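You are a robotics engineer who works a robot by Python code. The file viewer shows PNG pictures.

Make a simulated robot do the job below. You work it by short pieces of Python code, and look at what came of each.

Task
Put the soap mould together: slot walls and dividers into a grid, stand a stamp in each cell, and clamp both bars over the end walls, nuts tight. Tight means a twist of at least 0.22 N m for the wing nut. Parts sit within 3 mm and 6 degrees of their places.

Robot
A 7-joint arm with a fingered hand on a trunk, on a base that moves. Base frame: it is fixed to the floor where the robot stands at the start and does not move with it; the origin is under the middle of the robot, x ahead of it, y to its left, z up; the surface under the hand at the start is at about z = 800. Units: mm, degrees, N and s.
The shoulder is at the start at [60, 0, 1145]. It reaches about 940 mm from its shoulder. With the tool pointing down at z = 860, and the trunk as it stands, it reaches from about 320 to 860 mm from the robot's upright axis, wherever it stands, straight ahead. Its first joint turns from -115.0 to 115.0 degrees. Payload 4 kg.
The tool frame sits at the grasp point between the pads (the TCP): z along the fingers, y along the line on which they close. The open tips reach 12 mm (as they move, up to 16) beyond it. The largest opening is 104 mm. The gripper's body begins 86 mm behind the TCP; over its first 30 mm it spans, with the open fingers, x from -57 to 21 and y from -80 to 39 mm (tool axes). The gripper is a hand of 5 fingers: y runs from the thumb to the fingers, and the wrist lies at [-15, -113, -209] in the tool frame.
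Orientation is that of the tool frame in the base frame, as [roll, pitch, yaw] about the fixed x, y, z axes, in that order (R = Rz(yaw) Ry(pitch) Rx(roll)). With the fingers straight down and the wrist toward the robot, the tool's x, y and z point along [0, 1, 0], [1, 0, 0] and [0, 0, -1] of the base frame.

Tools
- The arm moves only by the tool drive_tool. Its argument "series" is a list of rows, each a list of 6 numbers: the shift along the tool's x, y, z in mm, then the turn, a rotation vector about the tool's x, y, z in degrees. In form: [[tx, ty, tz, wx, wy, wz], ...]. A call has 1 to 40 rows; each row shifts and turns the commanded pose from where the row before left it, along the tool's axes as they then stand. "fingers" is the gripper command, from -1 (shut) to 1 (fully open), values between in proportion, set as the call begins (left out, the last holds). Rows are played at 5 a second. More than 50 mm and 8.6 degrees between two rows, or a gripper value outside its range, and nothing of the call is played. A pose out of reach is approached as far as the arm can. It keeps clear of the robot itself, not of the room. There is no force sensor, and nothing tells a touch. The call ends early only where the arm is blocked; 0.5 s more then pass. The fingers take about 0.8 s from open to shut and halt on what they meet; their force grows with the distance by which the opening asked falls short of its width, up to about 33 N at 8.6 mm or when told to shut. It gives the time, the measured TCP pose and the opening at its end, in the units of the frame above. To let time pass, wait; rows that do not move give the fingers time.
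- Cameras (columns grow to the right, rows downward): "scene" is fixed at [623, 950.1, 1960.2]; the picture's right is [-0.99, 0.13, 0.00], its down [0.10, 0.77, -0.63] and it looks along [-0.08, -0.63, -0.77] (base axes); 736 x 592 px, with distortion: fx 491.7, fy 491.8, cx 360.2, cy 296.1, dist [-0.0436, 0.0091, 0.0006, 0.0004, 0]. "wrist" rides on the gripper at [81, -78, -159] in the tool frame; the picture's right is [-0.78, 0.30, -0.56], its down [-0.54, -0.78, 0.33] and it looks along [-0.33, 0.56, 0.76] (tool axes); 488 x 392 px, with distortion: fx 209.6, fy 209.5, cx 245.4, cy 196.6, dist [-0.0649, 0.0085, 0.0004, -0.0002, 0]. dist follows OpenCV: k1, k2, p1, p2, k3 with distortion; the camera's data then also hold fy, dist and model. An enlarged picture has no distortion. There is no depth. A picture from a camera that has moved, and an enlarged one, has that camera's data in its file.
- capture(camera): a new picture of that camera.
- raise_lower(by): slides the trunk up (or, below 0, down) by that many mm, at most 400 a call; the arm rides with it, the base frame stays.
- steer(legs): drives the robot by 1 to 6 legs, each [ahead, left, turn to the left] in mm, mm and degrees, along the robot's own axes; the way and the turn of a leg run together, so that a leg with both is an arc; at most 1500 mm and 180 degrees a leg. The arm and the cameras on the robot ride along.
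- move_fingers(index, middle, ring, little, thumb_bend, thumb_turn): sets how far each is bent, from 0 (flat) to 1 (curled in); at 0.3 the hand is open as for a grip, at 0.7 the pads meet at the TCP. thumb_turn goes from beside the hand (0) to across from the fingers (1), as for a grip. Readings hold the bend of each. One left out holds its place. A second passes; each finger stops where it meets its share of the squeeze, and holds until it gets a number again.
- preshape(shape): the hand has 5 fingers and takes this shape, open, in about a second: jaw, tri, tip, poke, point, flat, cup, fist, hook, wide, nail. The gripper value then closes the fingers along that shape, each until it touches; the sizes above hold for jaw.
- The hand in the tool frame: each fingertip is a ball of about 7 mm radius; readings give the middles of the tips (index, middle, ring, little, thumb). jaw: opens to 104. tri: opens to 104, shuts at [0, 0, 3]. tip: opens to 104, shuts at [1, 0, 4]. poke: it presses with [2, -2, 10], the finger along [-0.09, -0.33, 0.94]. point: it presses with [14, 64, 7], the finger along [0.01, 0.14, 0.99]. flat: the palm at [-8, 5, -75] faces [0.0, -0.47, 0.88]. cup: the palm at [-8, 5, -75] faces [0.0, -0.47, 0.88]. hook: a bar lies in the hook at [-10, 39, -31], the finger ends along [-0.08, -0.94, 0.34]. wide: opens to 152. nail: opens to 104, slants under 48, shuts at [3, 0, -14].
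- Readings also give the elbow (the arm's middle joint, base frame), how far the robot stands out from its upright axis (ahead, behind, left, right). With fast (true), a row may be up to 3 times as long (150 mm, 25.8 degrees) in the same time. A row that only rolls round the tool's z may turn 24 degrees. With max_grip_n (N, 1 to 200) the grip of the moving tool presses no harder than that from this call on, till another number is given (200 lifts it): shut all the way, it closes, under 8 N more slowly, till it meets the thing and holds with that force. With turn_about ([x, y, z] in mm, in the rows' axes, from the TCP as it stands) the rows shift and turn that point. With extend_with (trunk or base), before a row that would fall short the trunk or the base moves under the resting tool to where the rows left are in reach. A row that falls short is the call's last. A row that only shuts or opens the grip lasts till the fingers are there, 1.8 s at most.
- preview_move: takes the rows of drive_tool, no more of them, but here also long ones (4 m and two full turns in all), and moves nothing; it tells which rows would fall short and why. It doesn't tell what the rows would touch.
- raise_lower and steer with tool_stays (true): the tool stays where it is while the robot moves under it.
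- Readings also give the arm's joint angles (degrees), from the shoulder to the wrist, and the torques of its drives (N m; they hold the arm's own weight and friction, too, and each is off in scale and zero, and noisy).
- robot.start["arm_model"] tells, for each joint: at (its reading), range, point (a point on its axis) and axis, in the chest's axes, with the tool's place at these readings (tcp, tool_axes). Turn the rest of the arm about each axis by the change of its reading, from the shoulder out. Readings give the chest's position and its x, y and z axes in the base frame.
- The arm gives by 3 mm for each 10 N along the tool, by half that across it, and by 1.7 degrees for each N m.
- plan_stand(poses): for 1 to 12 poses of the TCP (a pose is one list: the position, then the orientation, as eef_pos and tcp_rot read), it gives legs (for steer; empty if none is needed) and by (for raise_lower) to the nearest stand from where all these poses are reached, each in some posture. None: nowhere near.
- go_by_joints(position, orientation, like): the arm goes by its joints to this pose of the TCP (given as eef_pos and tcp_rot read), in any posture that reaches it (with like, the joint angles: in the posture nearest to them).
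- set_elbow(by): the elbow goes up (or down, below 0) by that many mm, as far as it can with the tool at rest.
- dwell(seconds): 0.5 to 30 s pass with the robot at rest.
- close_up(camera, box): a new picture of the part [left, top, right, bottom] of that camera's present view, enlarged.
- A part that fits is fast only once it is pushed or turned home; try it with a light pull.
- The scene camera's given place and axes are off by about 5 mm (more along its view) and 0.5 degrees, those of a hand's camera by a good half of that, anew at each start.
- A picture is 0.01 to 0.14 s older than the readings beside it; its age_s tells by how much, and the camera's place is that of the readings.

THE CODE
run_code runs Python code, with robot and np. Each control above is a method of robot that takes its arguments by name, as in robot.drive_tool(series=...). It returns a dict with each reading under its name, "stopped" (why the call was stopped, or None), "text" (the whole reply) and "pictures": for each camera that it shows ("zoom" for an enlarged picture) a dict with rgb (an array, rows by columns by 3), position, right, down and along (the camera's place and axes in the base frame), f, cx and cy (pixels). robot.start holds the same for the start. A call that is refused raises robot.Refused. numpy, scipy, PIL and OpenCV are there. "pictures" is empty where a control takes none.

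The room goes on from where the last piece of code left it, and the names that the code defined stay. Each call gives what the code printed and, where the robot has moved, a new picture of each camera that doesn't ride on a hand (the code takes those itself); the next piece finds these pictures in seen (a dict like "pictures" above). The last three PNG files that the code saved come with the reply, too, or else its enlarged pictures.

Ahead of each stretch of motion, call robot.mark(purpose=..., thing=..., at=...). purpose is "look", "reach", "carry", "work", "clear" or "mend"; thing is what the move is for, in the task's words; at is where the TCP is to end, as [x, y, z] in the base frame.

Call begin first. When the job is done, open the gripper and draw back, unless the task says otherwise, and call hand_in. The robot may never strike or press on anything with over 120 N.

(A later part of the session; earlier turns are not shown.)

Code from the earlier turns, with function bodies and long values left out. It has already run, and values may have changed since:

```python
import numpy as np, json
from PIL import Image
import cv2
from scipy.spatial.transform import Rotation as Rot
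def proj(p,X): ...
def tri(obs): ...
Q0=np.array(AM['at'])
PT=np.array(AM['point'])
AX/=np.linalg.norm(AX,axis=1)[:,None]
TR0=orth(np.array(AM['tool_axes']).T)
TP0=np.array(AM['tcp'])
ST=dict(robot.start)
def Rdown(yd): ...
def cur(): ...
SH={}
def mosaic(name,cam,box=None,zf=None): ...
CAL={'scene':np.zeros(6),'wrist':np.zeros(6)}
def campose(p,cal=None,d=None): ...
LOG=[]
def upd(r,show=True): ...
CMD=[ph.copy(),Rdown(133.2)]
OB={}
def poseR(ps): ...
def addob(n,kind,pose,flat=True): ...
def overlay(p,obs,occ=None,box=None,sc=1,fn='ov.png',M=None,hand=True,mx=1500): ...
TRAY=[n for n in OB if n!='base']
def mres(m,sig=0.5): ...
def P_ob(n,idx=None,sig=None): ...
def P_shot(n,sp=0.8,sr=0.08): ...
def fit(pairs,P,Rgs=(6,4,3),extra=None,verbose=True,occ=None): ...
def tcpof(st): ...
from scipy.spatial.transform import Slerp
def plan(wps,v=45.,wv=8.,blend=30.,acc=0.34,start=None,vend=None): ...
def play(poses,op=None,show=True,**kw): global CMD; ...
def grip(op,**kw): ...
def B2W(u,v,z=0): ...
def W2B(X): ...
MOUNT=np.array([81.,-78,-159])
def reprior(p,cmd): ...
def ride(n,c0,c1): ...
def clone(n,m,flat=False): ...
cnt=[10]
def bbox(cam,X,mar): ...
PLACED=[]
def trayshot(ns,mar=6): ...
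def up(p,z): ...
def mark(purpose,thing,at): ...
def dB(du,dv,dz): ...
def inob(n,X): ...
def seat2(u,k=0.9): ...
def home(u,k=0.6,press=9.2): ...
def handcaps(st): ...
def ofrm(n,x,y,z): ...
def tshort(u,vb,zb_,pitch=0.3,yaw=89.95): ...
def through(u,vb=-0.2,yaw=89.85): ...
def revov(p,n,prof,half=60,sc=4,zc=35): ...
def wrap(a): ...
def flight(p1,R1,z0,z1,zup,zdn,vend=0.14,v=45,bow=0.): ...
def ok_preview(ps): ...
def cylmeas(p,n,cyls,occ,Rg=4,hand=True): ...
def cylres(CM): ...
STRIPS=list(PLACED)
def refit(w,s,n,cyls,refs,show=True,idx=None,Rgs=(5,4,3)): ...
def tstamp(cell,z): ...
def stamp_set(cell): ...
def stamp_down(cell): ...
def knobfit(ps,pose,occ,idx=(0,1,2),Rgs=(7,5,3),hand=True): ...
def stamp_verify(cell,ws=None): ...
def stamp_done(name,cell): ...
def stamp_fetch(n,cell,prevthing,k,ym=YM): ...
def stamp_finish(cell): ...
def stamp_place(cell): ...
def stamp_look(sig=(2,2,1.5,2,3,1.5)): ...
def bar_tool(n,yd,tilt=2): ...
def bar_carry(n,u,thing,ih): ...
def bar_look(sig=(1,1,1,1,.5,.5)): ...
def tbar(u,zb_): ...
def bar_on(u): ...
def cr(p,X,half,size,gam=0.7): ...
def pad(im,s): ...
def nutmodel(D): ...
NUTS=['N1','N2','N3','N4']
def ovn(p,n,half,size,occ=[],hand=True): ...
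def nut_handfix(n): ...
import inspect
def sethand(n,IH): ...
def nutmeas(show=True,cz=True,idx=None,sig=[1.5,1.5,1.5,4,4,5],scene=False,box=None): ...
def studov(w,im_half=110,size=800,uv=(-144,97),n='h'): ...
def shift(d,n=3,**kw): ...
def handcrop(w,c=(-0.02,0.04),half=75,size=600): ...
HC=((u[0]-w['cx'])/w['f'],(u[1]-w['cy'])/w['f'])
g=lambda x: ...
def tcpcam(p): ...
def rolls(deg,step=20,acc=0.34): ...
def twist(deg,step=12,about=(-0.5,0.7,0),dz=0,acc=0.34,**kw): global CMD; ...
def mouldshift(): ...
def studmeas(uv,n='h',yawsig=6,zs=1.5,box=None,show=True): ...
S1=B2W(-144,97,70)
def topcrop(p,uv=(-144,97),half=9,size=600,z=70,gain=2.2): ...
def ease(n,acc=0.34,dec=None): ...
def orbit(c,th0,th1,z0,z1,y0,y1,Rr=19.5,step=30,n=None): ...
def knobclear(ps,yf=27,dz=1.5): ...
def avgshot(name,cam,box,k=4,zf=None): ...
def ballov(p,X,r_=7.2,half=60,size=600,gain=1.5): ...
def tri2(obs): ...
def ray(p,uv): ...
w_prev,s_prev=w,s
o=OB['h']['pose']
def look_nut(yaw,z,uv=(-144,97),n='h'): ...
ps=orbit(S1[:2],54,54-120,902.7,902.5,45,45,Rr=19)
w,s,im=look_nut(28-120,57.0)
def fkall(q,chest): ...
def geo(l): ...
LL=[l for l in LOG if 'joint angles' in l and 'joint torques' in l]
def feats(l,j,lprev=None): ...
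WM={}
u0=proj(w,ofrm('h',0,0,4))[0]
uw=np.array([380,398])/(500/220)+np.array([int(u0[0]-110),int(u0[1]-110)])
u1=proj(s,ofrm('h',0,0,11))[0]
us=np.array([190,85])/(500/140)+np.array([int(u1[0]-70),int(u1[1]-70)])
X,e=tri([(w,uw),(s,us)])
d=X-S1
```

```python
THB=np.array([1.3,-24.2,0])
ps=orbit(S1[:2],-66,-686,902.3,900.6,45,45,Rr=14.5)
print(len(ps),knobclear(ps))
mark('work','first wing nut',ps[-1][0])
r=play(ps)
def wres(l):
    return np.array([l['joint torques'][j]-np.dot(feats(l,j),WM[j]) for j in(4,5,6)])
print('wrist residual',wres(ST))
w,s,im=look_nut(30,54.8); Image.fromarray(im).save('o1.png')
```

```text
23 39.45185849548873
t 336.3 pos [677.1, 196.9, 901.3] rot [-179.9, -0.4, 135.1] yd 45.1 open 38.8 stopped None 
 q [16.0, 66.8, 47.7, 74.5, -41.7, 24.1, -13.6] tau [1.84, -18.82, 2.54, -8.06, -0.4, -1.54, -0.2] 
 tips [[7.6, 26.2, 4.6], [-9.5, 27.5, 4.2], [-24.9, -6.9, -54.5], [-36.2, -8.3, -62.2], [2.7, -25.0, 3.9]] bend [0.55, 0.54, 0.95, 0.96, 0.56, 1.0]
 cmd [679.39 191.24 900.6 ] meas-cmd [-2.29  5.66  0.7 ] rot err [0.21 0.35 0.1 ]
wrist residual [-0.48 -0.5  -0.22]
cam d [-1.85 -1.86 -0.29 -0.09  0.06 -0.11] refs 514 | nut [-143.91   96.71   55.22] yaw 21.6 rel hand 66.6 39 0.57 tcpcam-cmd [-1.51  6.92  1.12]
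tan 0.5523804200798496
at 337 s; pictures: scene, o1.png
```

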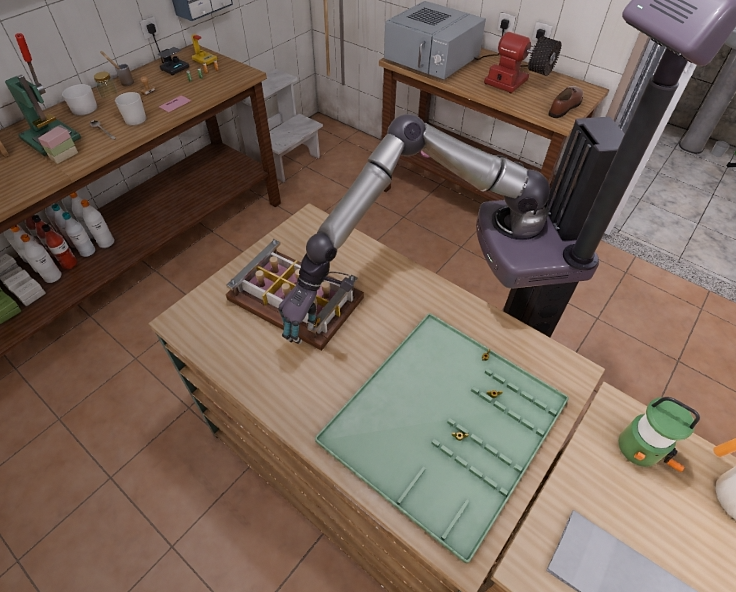

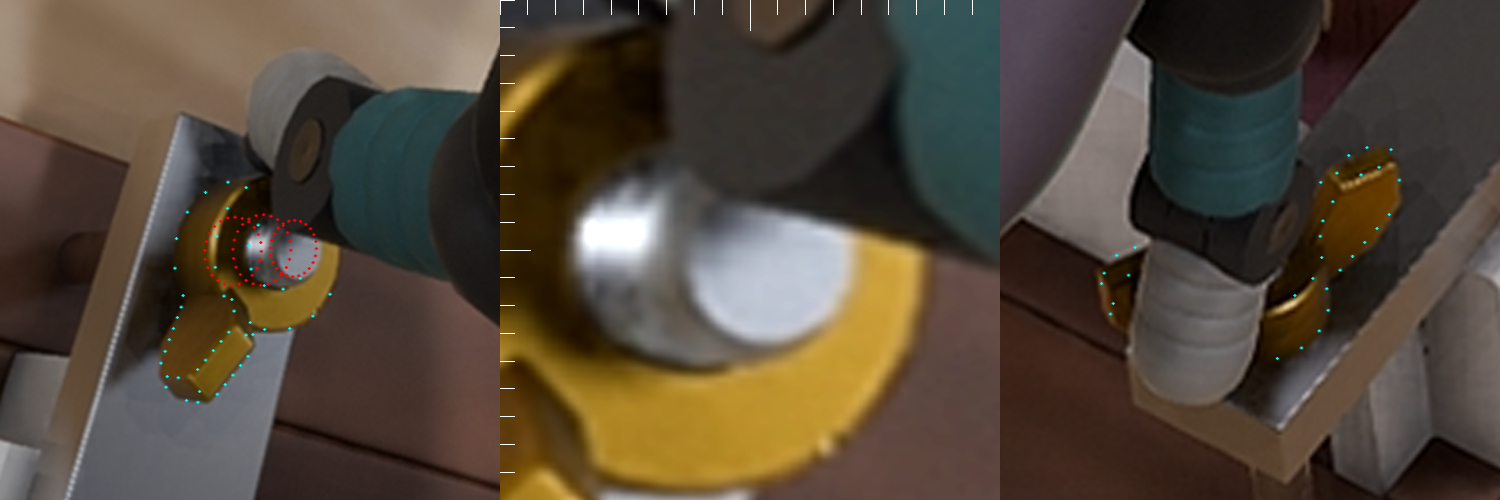

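```python
s=mouldshift()
def barfit(s,n):
    clone(n,'tb2'); OB['tb2']['flat']=False
    M,sd=fit({s['name']:['tb2']},P_ob('tb2',[0,1,2,4,5],[.7,.7,2,1,2,.5]),Rgs=(4,3,2),verbose=True,occ={s['name']:['base','tb2']+[m for m in PLACED if m!=n]+['h']})
    o=OB['tb2']['pose']; print(n,W2B(o[:3]),o[3:],'ends z',W2B(ofrm('tb2',97,0,0)),W2B(ofrm('tb2',-97,0,0)))
barfit(s,'mB2'); barfit(s,'mB1')
overlay(s,['mB2','h'],['base']+PLACED+['h'],sc=3,fn='o1.png');
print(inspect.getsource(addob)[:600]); print([k for k in OB]); print(TRAY,NUTS)
```

```text
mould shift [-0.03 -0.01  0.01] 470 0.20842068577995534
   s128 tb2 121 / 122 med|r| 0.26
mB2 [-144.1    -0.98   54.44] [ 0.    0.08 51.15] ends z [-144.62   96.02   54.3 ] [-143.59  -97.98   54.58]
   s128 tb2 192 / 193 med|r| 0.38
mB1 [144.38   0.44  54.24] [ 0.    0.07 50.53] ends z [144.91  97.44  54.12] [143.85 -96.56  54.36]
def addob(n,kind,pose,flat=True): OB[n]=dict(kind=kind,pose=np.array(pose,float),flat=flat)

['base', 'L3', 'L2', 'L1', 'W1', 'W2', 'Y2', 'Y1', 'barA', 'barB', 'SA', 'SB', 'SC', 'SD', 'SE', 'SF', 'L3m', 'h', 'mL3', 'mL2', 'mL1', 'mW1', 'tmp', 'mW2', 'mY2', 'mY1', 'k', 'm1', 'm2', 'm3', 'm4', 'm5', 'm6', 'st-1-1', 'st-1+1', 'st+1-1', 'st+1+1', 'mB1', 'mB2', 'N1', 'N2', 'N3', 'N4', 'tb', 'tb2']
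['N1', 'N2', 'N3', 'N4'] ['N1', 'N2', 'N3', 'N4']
at 337 s; pictures: o1.png
```

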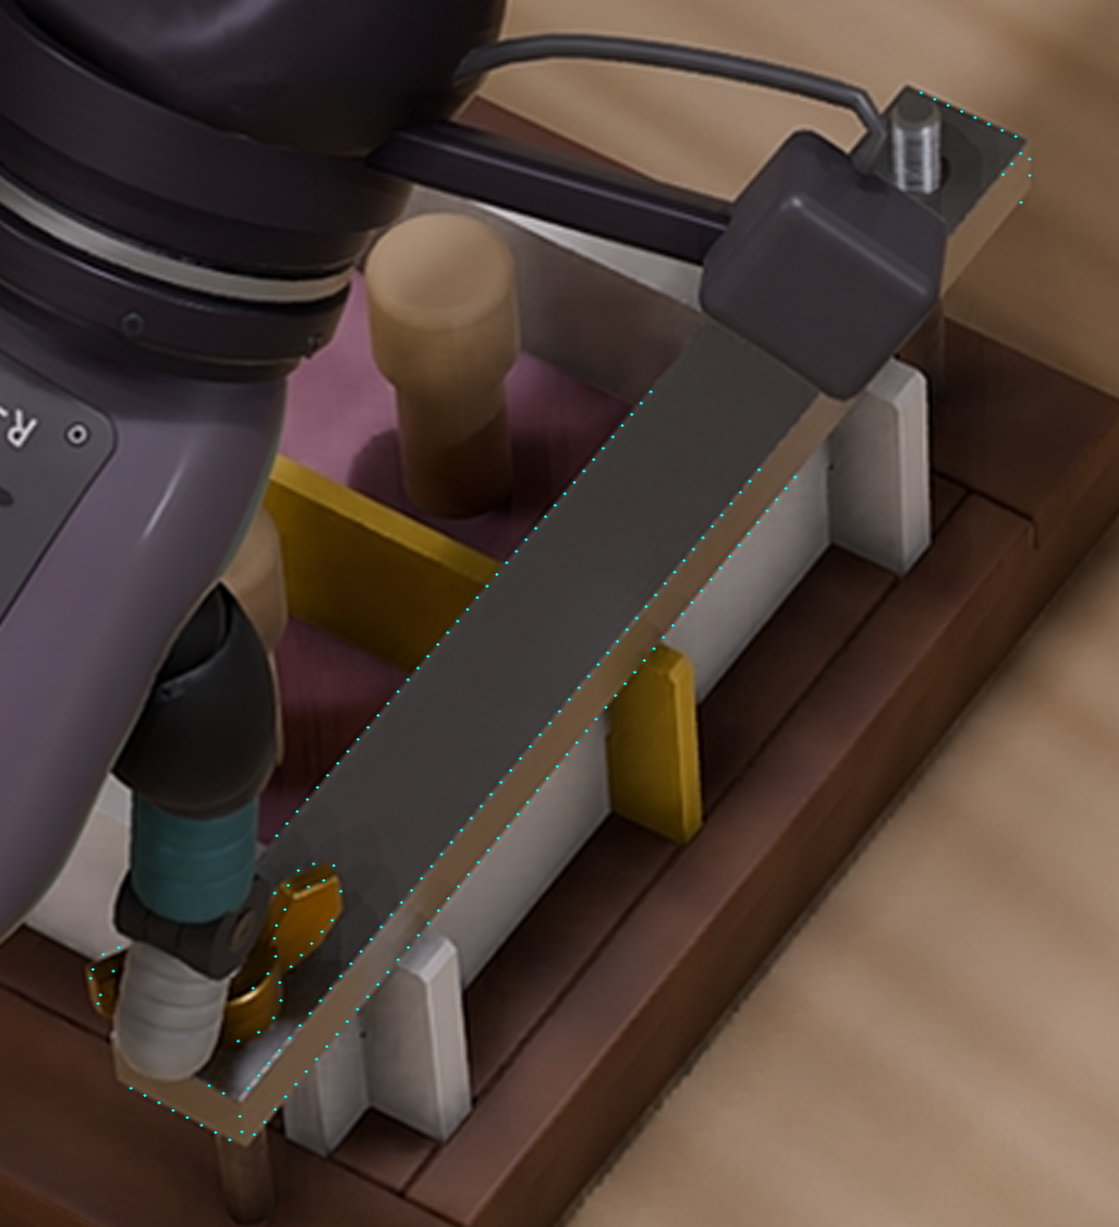

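```python
clone('h','mN1'); OB['mN1']['pose'][:3]=B2W(-144,97,54.7)
TRAY.remove('N4')
if 'N4' in NUTS: NUTS.remove('N4')
s=trayshot(['N1','N2','N3'],14)
M,sd=fit({s['name']:['N1','N2','N3']},sum([P_ob(n,[0,1,5]) for n in('N1','N2','N3')],[]),Rgs=(4,3),occ={s['name']:['N1','N2','N3']})
for n in('N1','N2','N3'): print(n,OB[n]['pose'])
def orthon(s,n,z,half=45,size=600,gain=1.5):
    o=OB[n]['pose']; a=np.radians(o[5]); e1=np.array([np.cos(a),np.sin(a),0]); e2=np.array([-np.sin(a),np.cos(a),0])
    t=np.linspace(-half,half,size); X=o[:3]+[0,0,z]+t[None,:,None]*e1-t[:,None,None]*e2
    u=proj(s,X.reshape(-1,3)).reshape(size,size,2).astype(np.float32)
    im=np.clip(cv2.remap(s['rgb'],u[...,0],u[...,1],cv2.INTER_CUBIC).astype(float)*gain,0,255).astype(np.uint8)
    for k in range(-40,41,10):
        for m in range(-40,41,10): cv2.circle(im,(int((k+half)/(2*half)*size),int((m+half)/(2*half)*size)),2,(255,0,0),-1)
    return im
Image.fromarray(np.vstack([np.hstack([orthon(s,n,z) for n in('N3','N2','N1')]) for z in(12,0)])).save('o1.png')
```

```text
   s129 N1 45 / 52 med|r| 0.55
   s129 N2 53 / 55 med|r| 0.38
   s129 N3 59 / 59 med|r| 0.45
N1 [ 189.97  281.6   806.6     0.      0.   -134.05]
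N2 [200.96 395.76 806.6    0.     0.   172.13]
N3 [319.25 496.89 806.6    0.     0.   166.8 ]
at 337 s; pictures: o1.png
```

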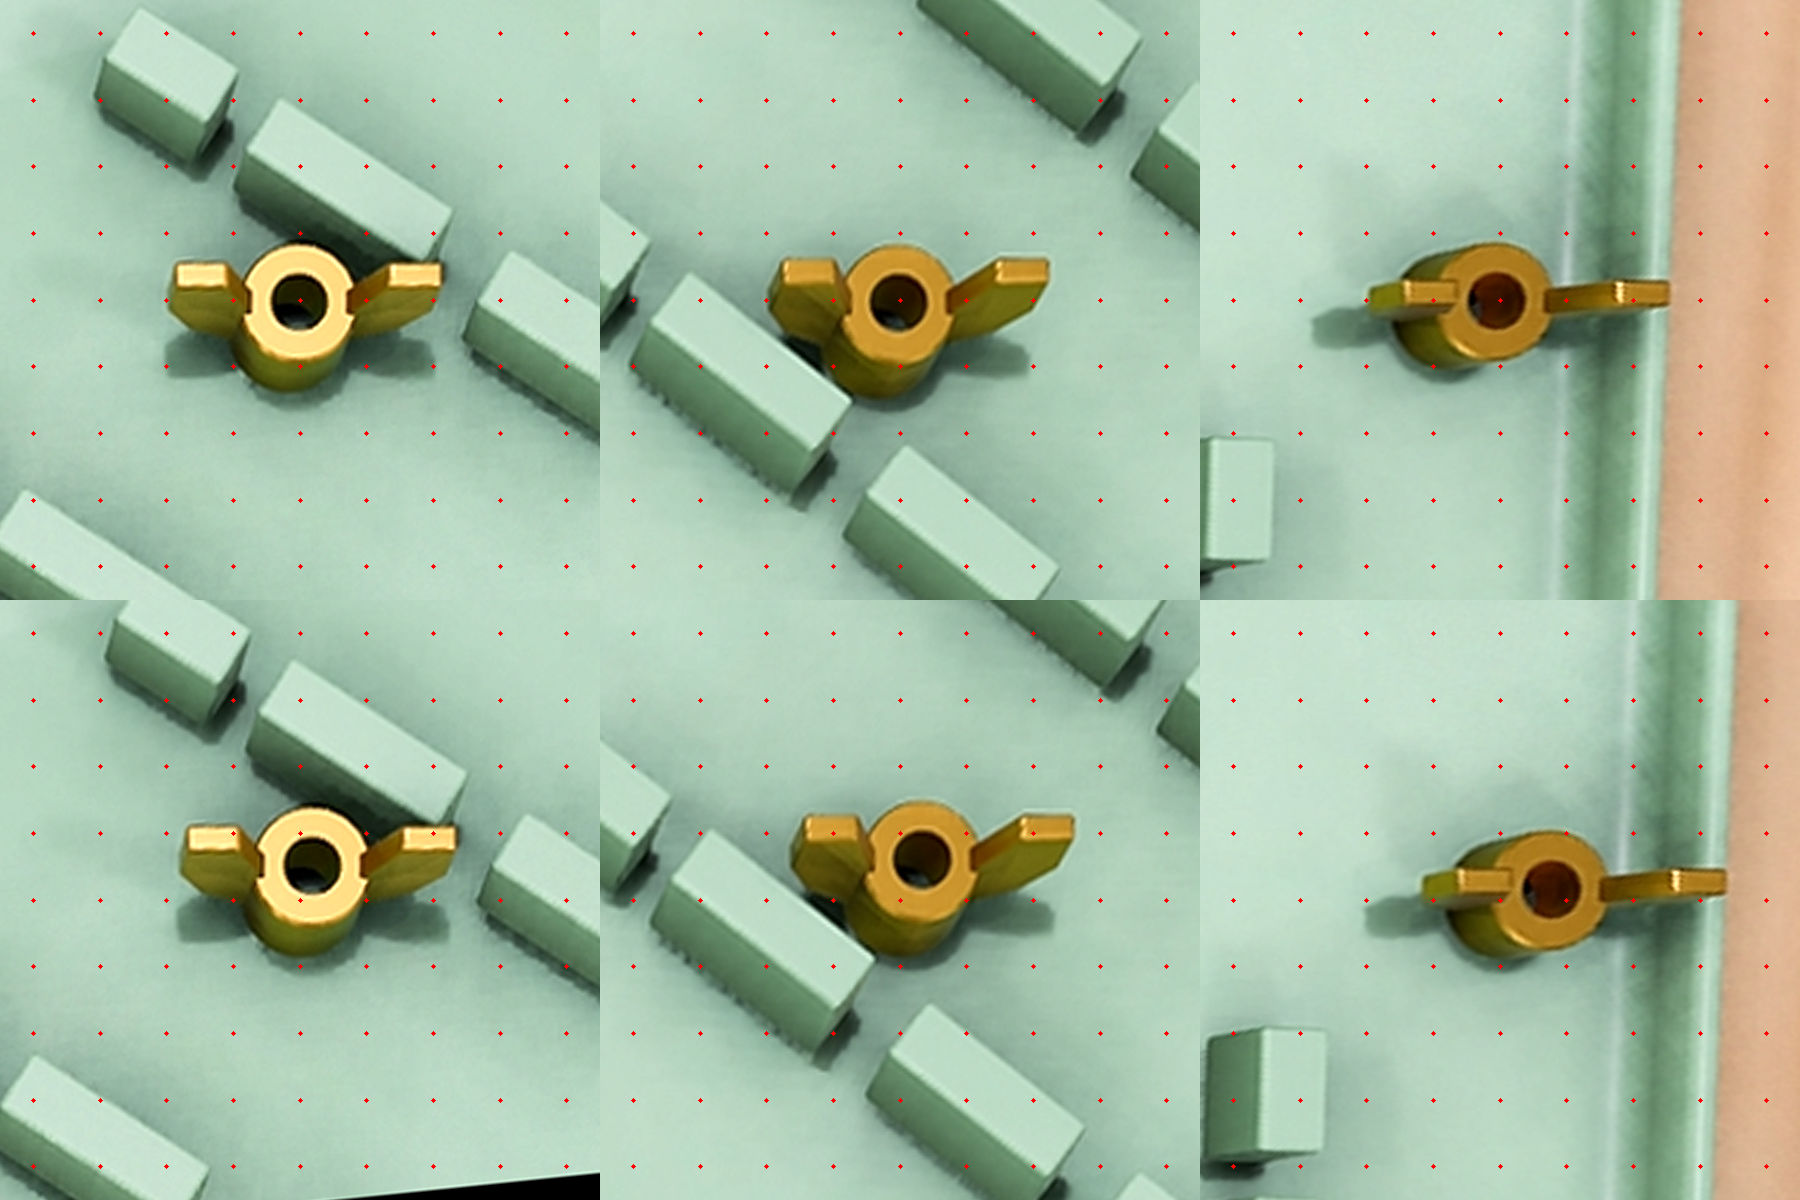

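```python
N3=OB['N3']['pose']; yd3=(N3[5]+135-180+180)%360-180; print(yd3)
R1=Rdown(yd3); p1=np.array([N3[0],N3[1],862.])
back=np.array([np.cos(np.radians(123)),np.sin(np.radians(123)),0])
p0,R0=CMD[0].copy(),CMD[1].copy(); d=(p1-p0)*[1,1,0]; d/=np.linalg.norm(d)
mix=lambda s_:Slerp([0,1],Rot.from_matrix([R0,R1]))([s_]).as_matrix()[0]
wps=[(p0+back*7+[0,0,8],R0),(up(p0+back*9,930),R0),(up(p0+d*60,950),mix(.12)),(up(p1-d*40,900),mix(.94)),(p1,R1)]
ps=plan(wps,v=45,blend=45,acc=0.25,vend=0.25); print(len(ps)); ok_preview(ps)
mark('reach','second wing nut',up(p1,819))
r=play(ps)
r=upd(robot.preshape(shape='tip'))
w,s,tcp=nut_handfix('N3')
```

```text
121.80181221285955
15
t 340.3 pos [317.2, 495.8, 862.8] rot [-179.9, 0.1, -148.3] yd 121.7 open 41.1 stopped None 
 q [-13.4, 80.8, 66.8, 82.2, -48.1, 39.3, -48.5] tau [-0.5, -15.5, 4.88, -1.71, 0.22, -0.74, 0.04] 
 tips [[7.6, 26.2, 4.6], [-9.5, 27.5, 4.2], [-24.9, -6.9, -54.5], [-36.2, -8.3, -62.2], [0.6, -28.6, 2.6]] bend [0.55, 0.54, 0.95, 0.96, 0.54, 1.0]
 cmd [319.25 496.89 862.  ] meas-cmd [-2.05 -1.09  0.8 ] rot err [-0.03 -0.14 -0.1 ]
t 341.2 pos [317.1, 495.8, 862.4] rot [-179.9, 0.1, -148.3] yd 121.7 open 101.5 stopped None 
 q [-13.4, 80.8, 66.8, 82.3, -48.1, 39.3, -48.5] tau [-0.25, -16.13, 5.08, -1.89, 0.29, -0.66, 0.01] 
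 tips [[0.3, 57.4, 2.9], [-9.1, -4.0, -43.9], [-24.9, -6.9, -54.5], [-36.2, -8.3, -62.2], [0.1, -58.6, 2.8]] bend [0.31, 0.91, 0.95, 0.96, 0.3, 0.97]
   w130 tmp 58 / 65 med|r| 0.58
nut seen minus known [-0.45 -0.04  0.19] tcp-cmd [ 0.08 -0.37  0.18] nut in tool [-0.03  0.45 55.58]
at 341 s; pictures: scene, o1.png
```

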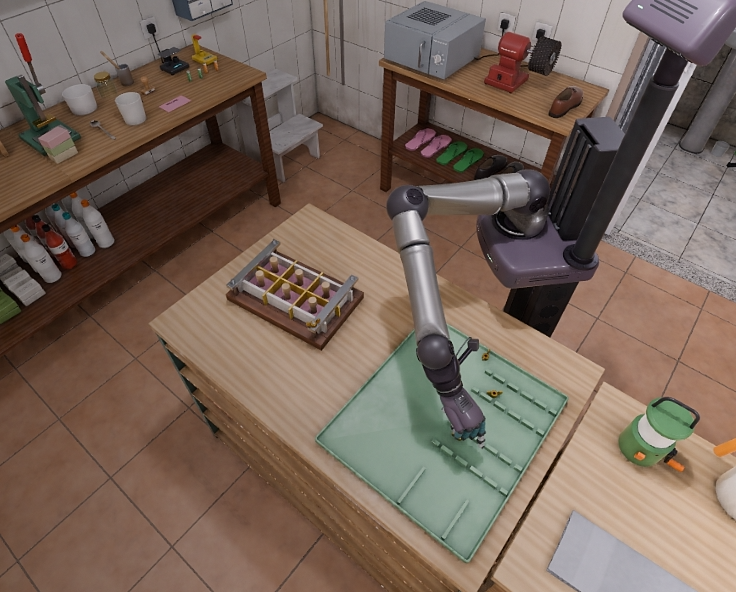

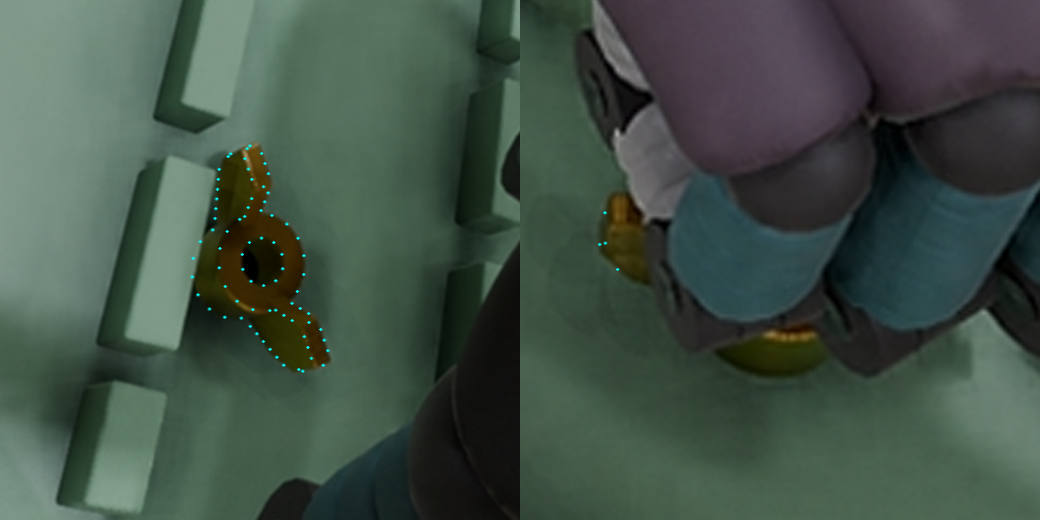

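```python
pos,R=cur(); nt=R.T@(OB['N3']['pose'][:3]-tcp)
p=CMD[0]+R@(nt-[0.6,0,11.6])
ps=plan([(p,CMD[1])],v=12,acc=0.3,vend=0.25); print(len(ps),p)
r=play(ps,op=27)
w,s,tcp=nut_handfix('N3')
```

```text
7 [319.65 497.58 818.02]
t 343.1 pos [318.0, 496.6, 820.8] rot [-179.9, 0.1, -148.3] yd 121.7 open 26.7 stopped None 
 q [-14.7, 85.0, 64.1, 80.1, -49.2, 36.6, -50.7] tau [-0.3, -15.85, 4.77, -1.65, 0.25, -0.73, -0.01] 
 tips [[0.0, 21.3, 4.2], [-9.3, -4.0, -46.5], [-24.9, -6.9, -54.5], [-36.5, -8.3, -61.1], [0.7, -21.6, 2.9]] bend [0.59, 0.93, 0.95, 0.96, 0.59, 1.0]
 cmd [319.65 497.58 818.02] meas-cmd [-1.65 -0.98  2.78] rot err [-0.03 -0.14 -0.1 ]
   w131 tmp 48 / 55 med|r| 0.73
nut seen minus known [-0.15 -1.15 -0.  ] tcp-cmd [-0.1   0.54  1.36] nut in tool [ 0.93 -0.86 12.79]
at 343 s; pictures: scene, o1.png
```

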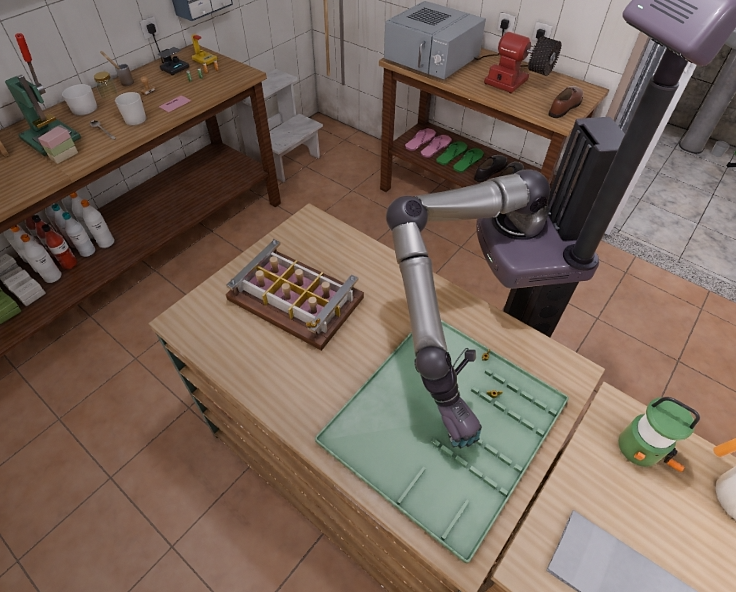

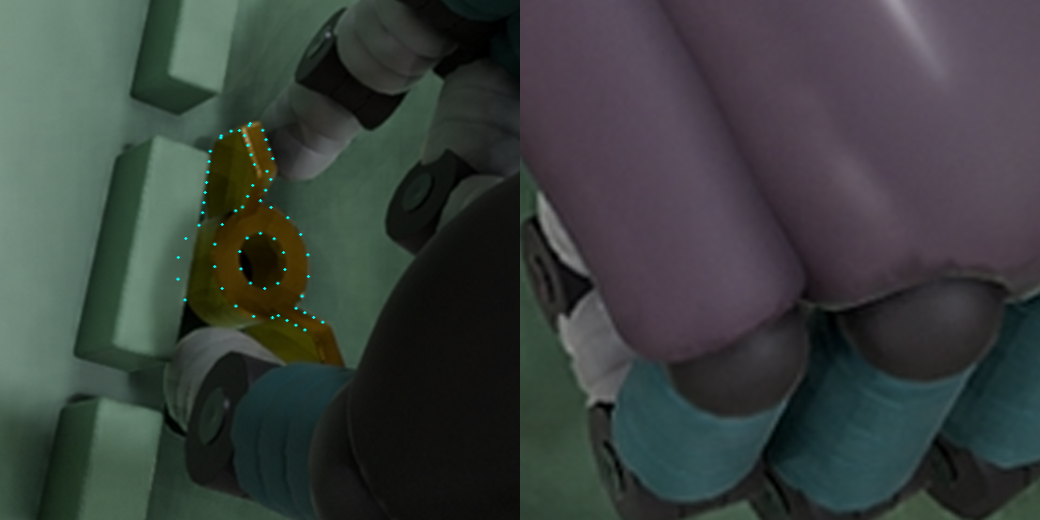

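```python
p=CMD[0]+CMD[1]@np.array([0.1,-0.7,1.4])
r=play([((CMD[0]+p)/2,CMD[1]),(p,CMD[1])],op=21,show=False)
r=grip(0,max_grip_n=14)
w,s,tcp=nut_handfix('N3')
Image.fromarray(g(g(handcrop(w,HC)))).save('o2.png')
```

```text
t 345.2 pos [318.9, 497.9, 818.0] rot [-179.9, 0.1, -148.3] yd 121.7 open 12.5 stopped None 
 q [-14.7, 85.3, 64.0, 80.0, -49.2, 36.4, -50.9] tau [-0.02, -16.04, 4.52, -1.24, 0.17, -0.58, 0.02] 
 tips [[0.4, 12.4, 4.6], [-8.6, -2.9, -49.9], [-25.6, -7.5, -57.9], [-36.2, -8.0, -64.0], [0.8, -13.7, 3.8]] bend [0.65, 0.94, 0.97, 0.98, 0.65, 1.0]
 cmd [319.94 496.94 816.62] meas-cmd [-1.04  0.96  1.38] rot err [-0.03 -0.14 -0.1 ]
   w132 tmp 39 / 43 med|r| 0.73
nut seen minus known [0.79 1.15 2.17] tcp-cmd [-1.31 -1.18  0.96] nut in tool [-1.11  0.67 10.99]
at 345 s; pictures: scene, o1.png, o2.png
```

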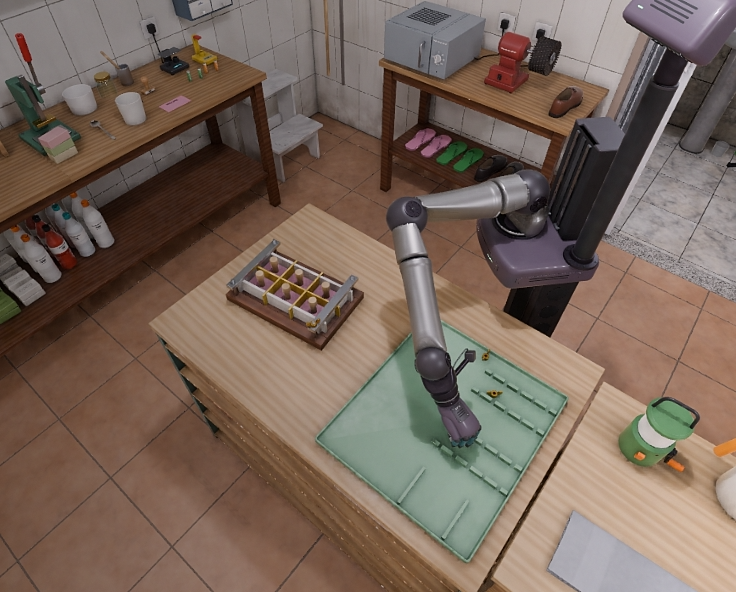

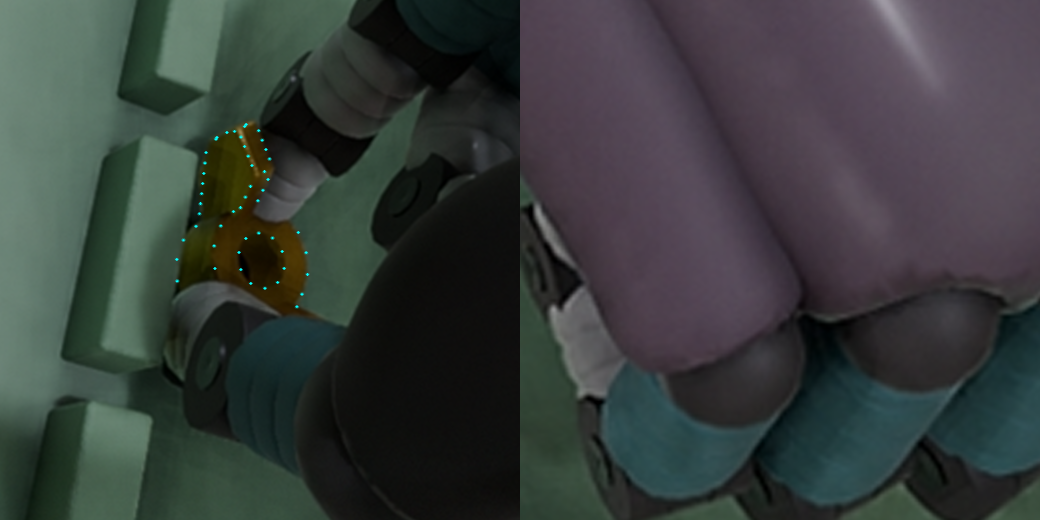

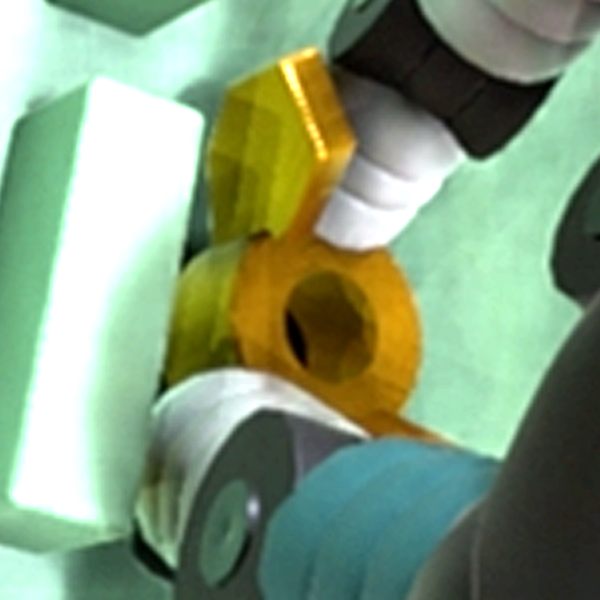

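```python
clone('tmp','h'); OB['h']['flat']=False
pos,R=cur()
IH=(R.T@(OB['N3']['pose'][:3]-tcp), R.T@poseR(OB['tmp']['pose']))
TRAY.remove('N3'); PLACED.append('mN1')
UV=(-144,-97); S2=B2W(*UV,70)
R1=Rdown(100); p1=S2+[0,0,7]-R1@IH[0]-[0,2,1.5]
ps=flight(p1,R1,z0=880,z1=955,zup=850,zdn=940); print(len(ps),p1); ok_preview(ps)
mark('carry','second wing nut',p1-[0,0,19])
r=play(ps)
sethand('h',IH)
w=nutmeas(show=False,sig=[1.5,1.5,1.5,5,5,5])
Image.fromarray(np.hstack([studov(w,size=700,uv=UV),g(handcrop(w,HC,size=700))])).save('o1.png')
```

```text
19 [525.87  13.66 916.66]
t 350.1 pos [527.1, 13.0, 916.3] rot [-180.0, -0.3, -169.8] yd 100.2 open 12.0 stopped None 
 q [52.1, 78.4, 74.3, 86.5, -39.0, 65.9, -82.1] tau [-0.71, -15.36, 5.11, -1.68, 0.59, -0.24, 0.06] 
 tips [[0.6, 13.9, 3.9], [-8.0, -2.4, -58.7], [-25.5, -3.8, -65.5], [-37.5, -5.9, -71.3], [0.8, -13.7, 3.8]] bend [0.65, 1.0, 1.0, 1.0, 0.65, 1.0]
 cmd [525.87  13.66 916.66] meas-cmd [ 1.23 -0.66 -0.36] rot err [-0.05  0.3   0.2 ]
   w133 h 38 / 42 med|r| 0.89
cam d [-0.18  0.94 -0.   -0.1  -0.03  0.06] nut in base [-140.13  -98.49   75.01] angles [  3.14  -0.29 147.31]
at 350 s; pictures: scene, o1.png
```

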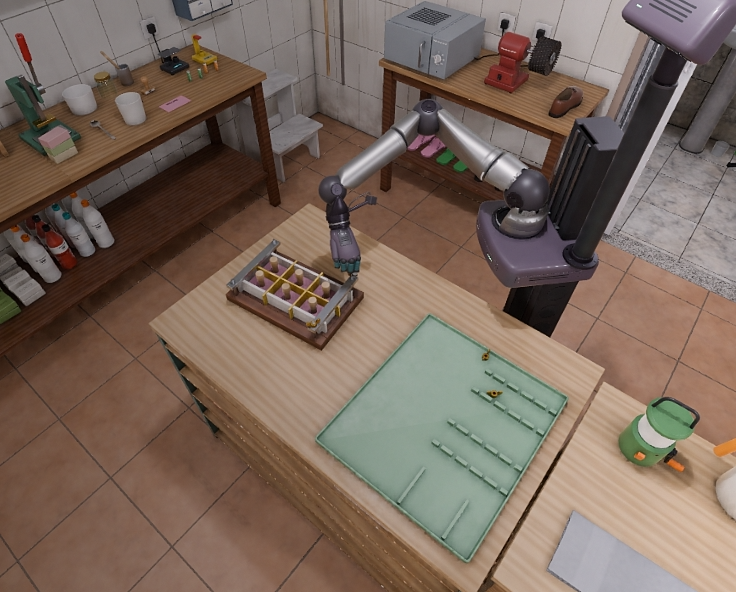

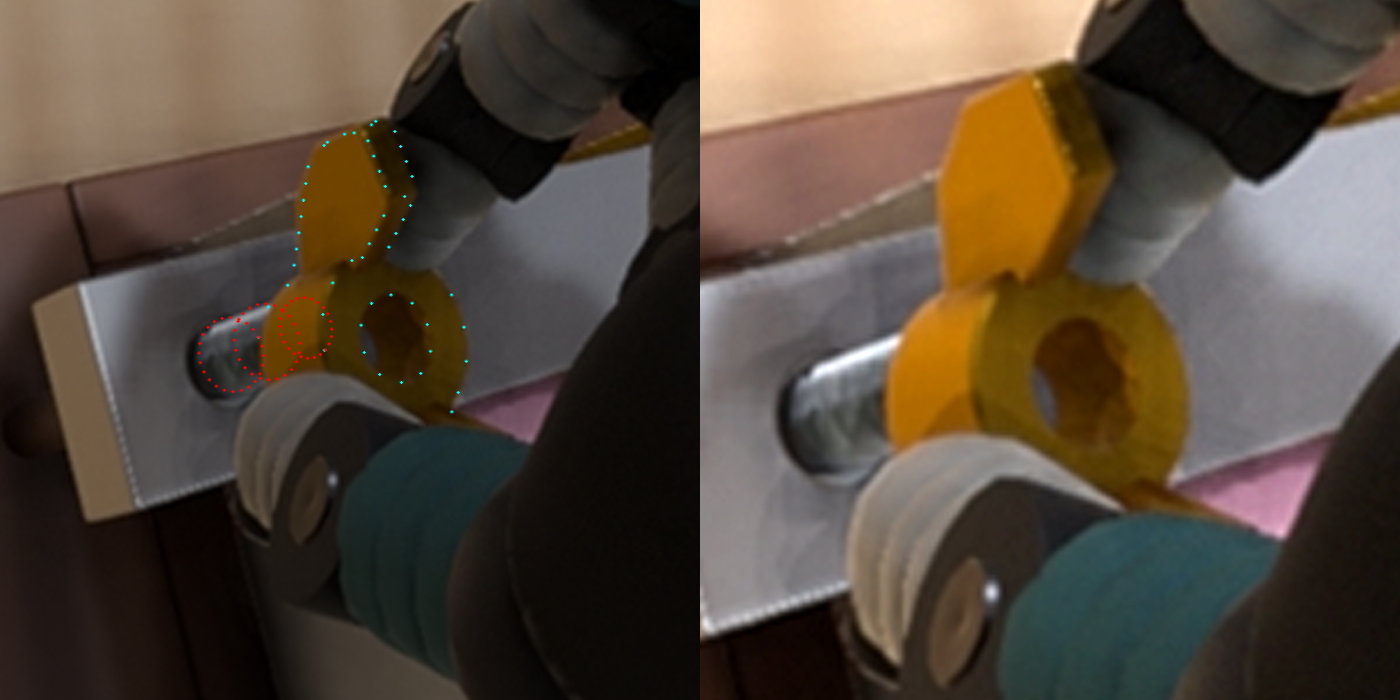

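```python
print('tcpcam',tcpcam(w),tcpcam(w)-CMD[0],'nut in tool',cur()[1].T@(OB['h']['pose'][:3]-tcpcam(w)))
o=OB['h']['pose']; o0=o.copy()
for dy in (-4,0,4):
    o[:]=o0; o[5]+=dy
    M,sd=fit({w['name']:['h']},P_ob('h',None,[2,2,0.5,6,6,8]),Rgs=(5,4,3,2),verbose=False,occ={w['name']:[]})
    print(dy,W2B(o[:3]),o[3:],len(M[0]['ids']),np.median(np.abs(mres(M[0]))).round(2))
a=g(g(handcrop(SH['w132'],HC,size=700))); b=g(handcrop(w,HC,size=700))
Image.fromarray(np.hstack([studov(w,75,size=700,uv=UV),np.dstack([a.mean(2),b.mean(2),b.mean(2)]).astype(np.uint8)])).save('o1.png')
```

```text
tcpcam [526.15  14.58 917.4 ] [0.28 0.93 0.74] nut in tool [-2.48 -2.14 12.2 ]
-4 [-140.06  -98.45   74.87] [  3.9   -0.12 147.82] 37 0.73
0 [-140.07  -98.46   74.88] [  3.89  -0.2  147.87] 37 0.74
4 [-140.1   -98.45   74.88] [  3.84  -0.3  147.98] 37 0.76
at 350 s; pictures: o1.png
```

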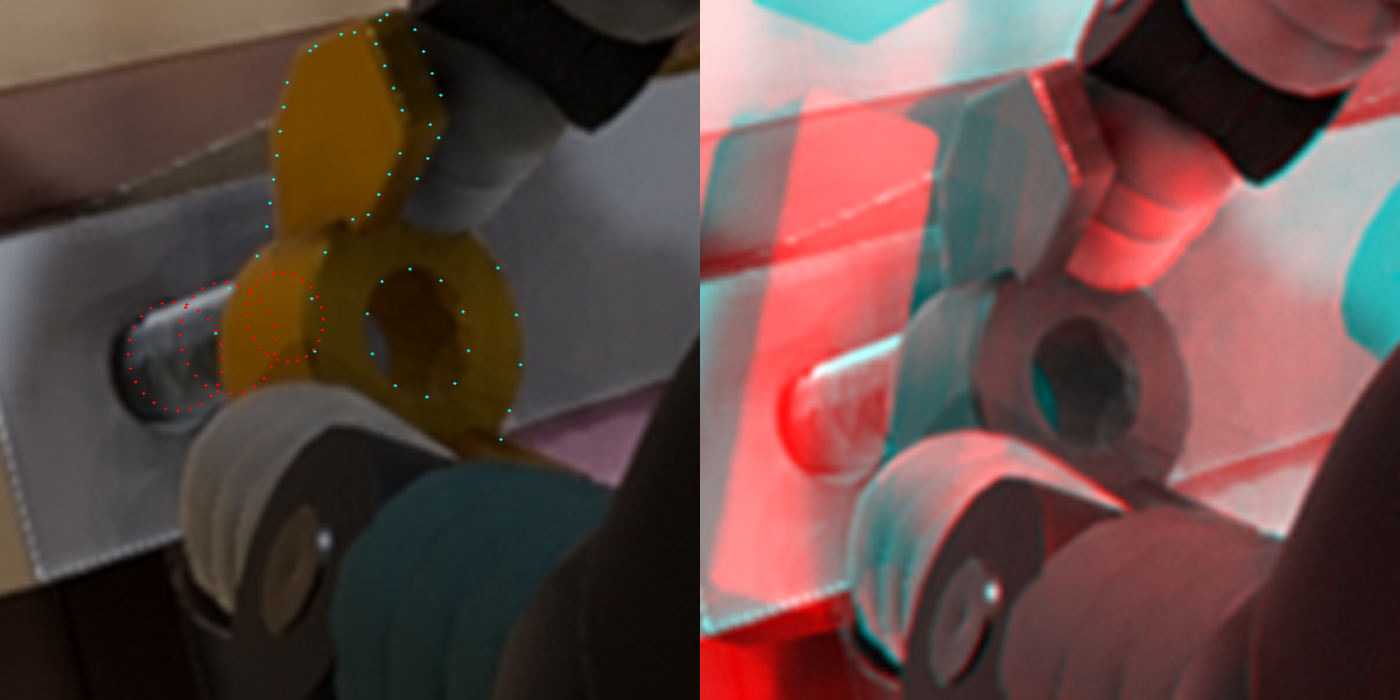

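```python
print(CAL)
for p,n in ((SH['w132'],'tmp'),(w,'h')):
    R,C=campose(p); pos,Rt=tcpof(p['st']); o=OB[n]['pose']
    print(n,'cam frame',R@(o[:3]-C),'hubtop',R@(ofrm(n,0,0,11.2).reshape(3)-C),'tool',Rt.T@(o[:3]-C)+MOUNT,'C-pos0 in tool',Rt.T@(C-p['pos0']),'axis in tool',Rt.T@poseR(o)[:,2])
```

```text
{'scene': array([ 4.79,  6.47, -6.31, -0.08,  0.42,  0.21]), 'wrist': array([ 0.72, -2.36,  0.14, -0.09, -0.01,  0.07])}
tmp cam frame [ -8.09  42.93 200.17] hubtop [ -1.85  39.2  191.65] tool [-1.78 -1.45 12.07] C-pos0 in tool [ 0.67  2.12 -1.09] axis in tool [-0. -0. -1.]
h cam frame [ -8.74  43.39 200.32] hubtop [ -1.94  39.54 192.29] tool [-2.53 -2.14 12.33] C-pos0 in tool [ 0.3   1.34 -0.67] axis in tool [-0.04  0.05 -1.  ]
at 350 s; pictures: none, as the robot has not moved
```

```python
def tcpcam(p):
    R,C=campose(p); pos,Rt=tcpof(p['st']); return C-Rt@(MOUNT+np.array([0.67,2.12,-1.09]))
o=OB['h']['pose']; o[:3]+=[-0.43,0.28,0.1]; o[3:5]*=0.5
d=B2W(*UV,71.8)-o[:3]; print(d)
r=shift(d*[.9,.9,1],3)
w=nutmeas(show=False,sig=[.7,.7,.5,1,1,2]); print('tcpcam-cmd',tcpcam(w)-CMD[0])
R,C=campose(w); print('by tray pose',W2B(C+R.T@np.array([-8.09,42.93,200.17])))
Image.fromarray(np.hstack([studov(w,75,size=700,uv=UV),g(handcrop(w,HC,size=700))])).save('o1.png')
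```

```text
[-1.68  3.31 -3.18]
t 351.0 pos [526.3, 18.2, 914.5] rot [-180.0, -0.3, -169.7] yd 100.3 open 12.0 stopped None 
 q [51.8, 78.5, 74.1, 86.9, -39.2, 65.3, -81.8] tau [-0.51, -14.67, 4.84, -1.85, 0.51, -0.22, 0.06] 
 tips [[0.6, 13.9, 3.9], [-8.0, -2.4, -58.7], [-25.5, -3.8, -65.5], [-37.5, -5.9, -71.3], [0.8, -13.7, 3.8]] bend [0.65, 1.0, 1.0, 1.0, 0.65, 1.0]
 cmd [524.36  16.63 913.48] meas-cmd [1.94 1.57 1.02] rot err [-0.05  0.3   0.3 ]
   w134 h 34 / 38 med|r| 0.80
cam d [ 0.36  0.73 -0.47 -0.08 -0.03  0.12] nut in base [-143.8   -94.48   71.09] angles [  2.42  -0.43 146.76]
tcpcam-cmd [ 1.56 -0.06  1.09]
by tray pose [-143.76  -95.69   73.78]
at 351 s; pictures: scene, o1.png
```

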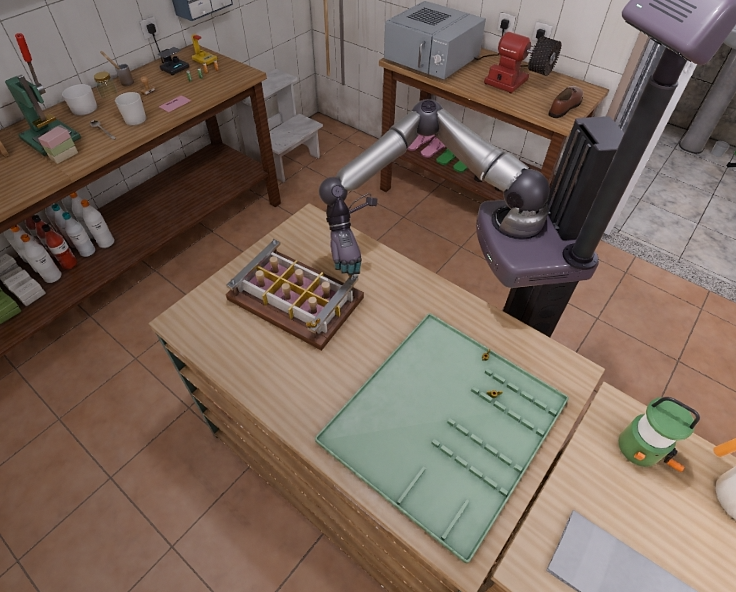

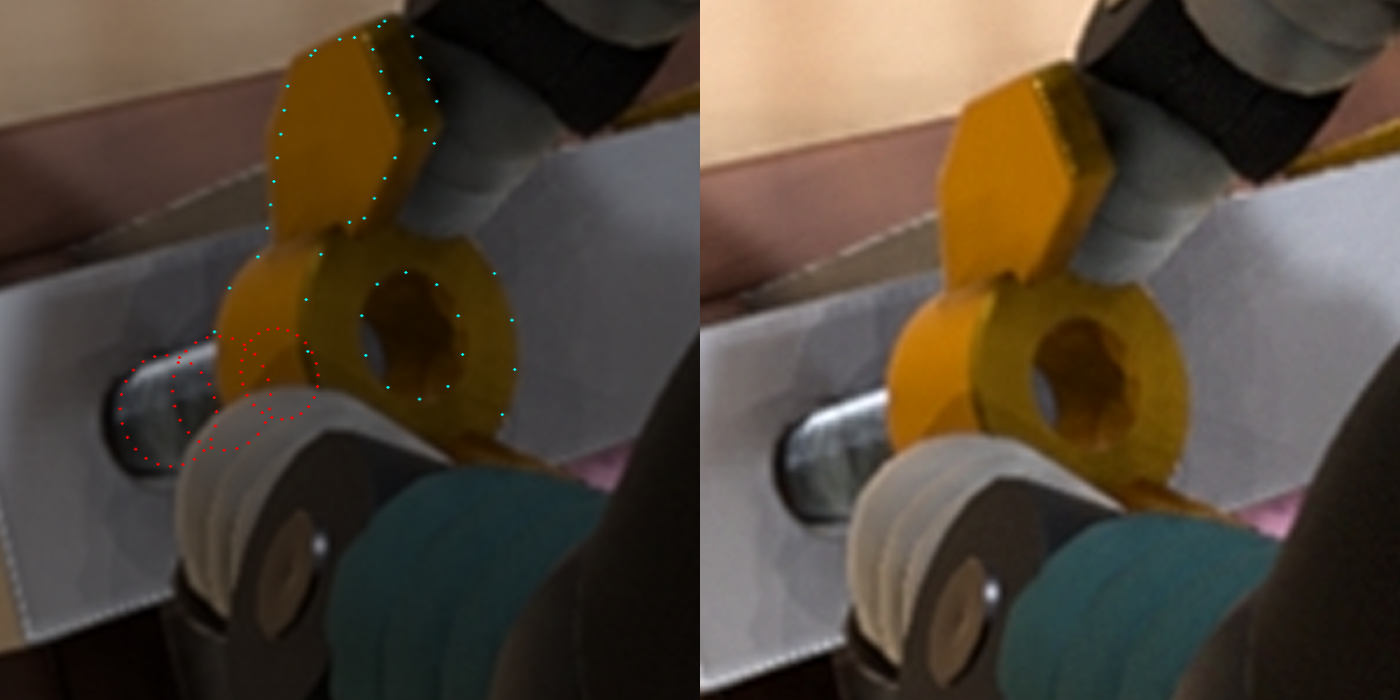

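```python
o=OB['h']['pose']; o[:3]=B2W(-144.0,-95.8,73.4); o[3:5]=[1,0]
c0=[CMD[0].copy(),CMD[1].copy()]; lat=dB(0,-1.15,0)
r=play([(c0[0]+lat*a+[0,0,-b],c0[1]) for a,b in((.6,.6),(1,1.8),(1,3.6),(1,5.6),(1,6.8))]); ride('h',c0,CMD)
def heldcheck(NC,uv):
    cnt[0]+=1
    w=mosaic('w%d'%cnt[0],'wrist',[0,40,330,392]); reprior(w,CMD)
    occ=['base']+PLACED+['h']; refs=['base']+STRIPS+['mB1','mB2']
    fit({w['name']:refs},P_shot(w['name'],1.5,0.15),Rgs=(8,5,3),verbose=False,occ={w['name']:occ})
    R,C=campose(w); X=C+R.T@NC; OB['h']['pose'][:3]=X
    print('nut if unmoved in hand',W2B(X),'tcpcam-cmd',tcpcam(w)-CMD[0],'wrist res',wres(ST))
    Image.fromarray(np.hstack([studov(w,75,size=700,uv=uv),g(handcrop(w,HC,size=700))])).save('o1.png'); return w
NC=np.array([-8.3,43.05,200.3])
w=heldcheck(NC,UV)
```

```text
t 352.2 pos [524.5, 15.9, 909.0] rot [-180.0, -0.3, -169.8] yd 100.2 open 12.1 stopped None 
 q [52.2, 79.4, 74.4, 87.2, -40.2, 65.2, -81.5] tau [-0.72, -14.46, 4.93, -1.69, 0.53, -0.2, 0.0] 
 tips [[0.6, 13.9, 3.9], [-8.0, -2.4, -58.7], [-25.5, -3.8, -65.5], [-37.5, -5.9, -71.3], [0.8, -13.7, 3.8]] bend [0.65, 1.0, 1.0, 1.0, 0.65, 1.0]
 cmd [523.63  15.74 906.68] meas-cmd [0.87 0.16 2.32] rot err [-0.05  0.3   0.2 ]
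nut if unmoved in hand [-144.58  -97.36   67.32] tcpcam-cmd [0.79 0.16 1.74] wrist res [-0.02 -0.03 -0.02]
at 352 s; pictures: scene, o1.png
```

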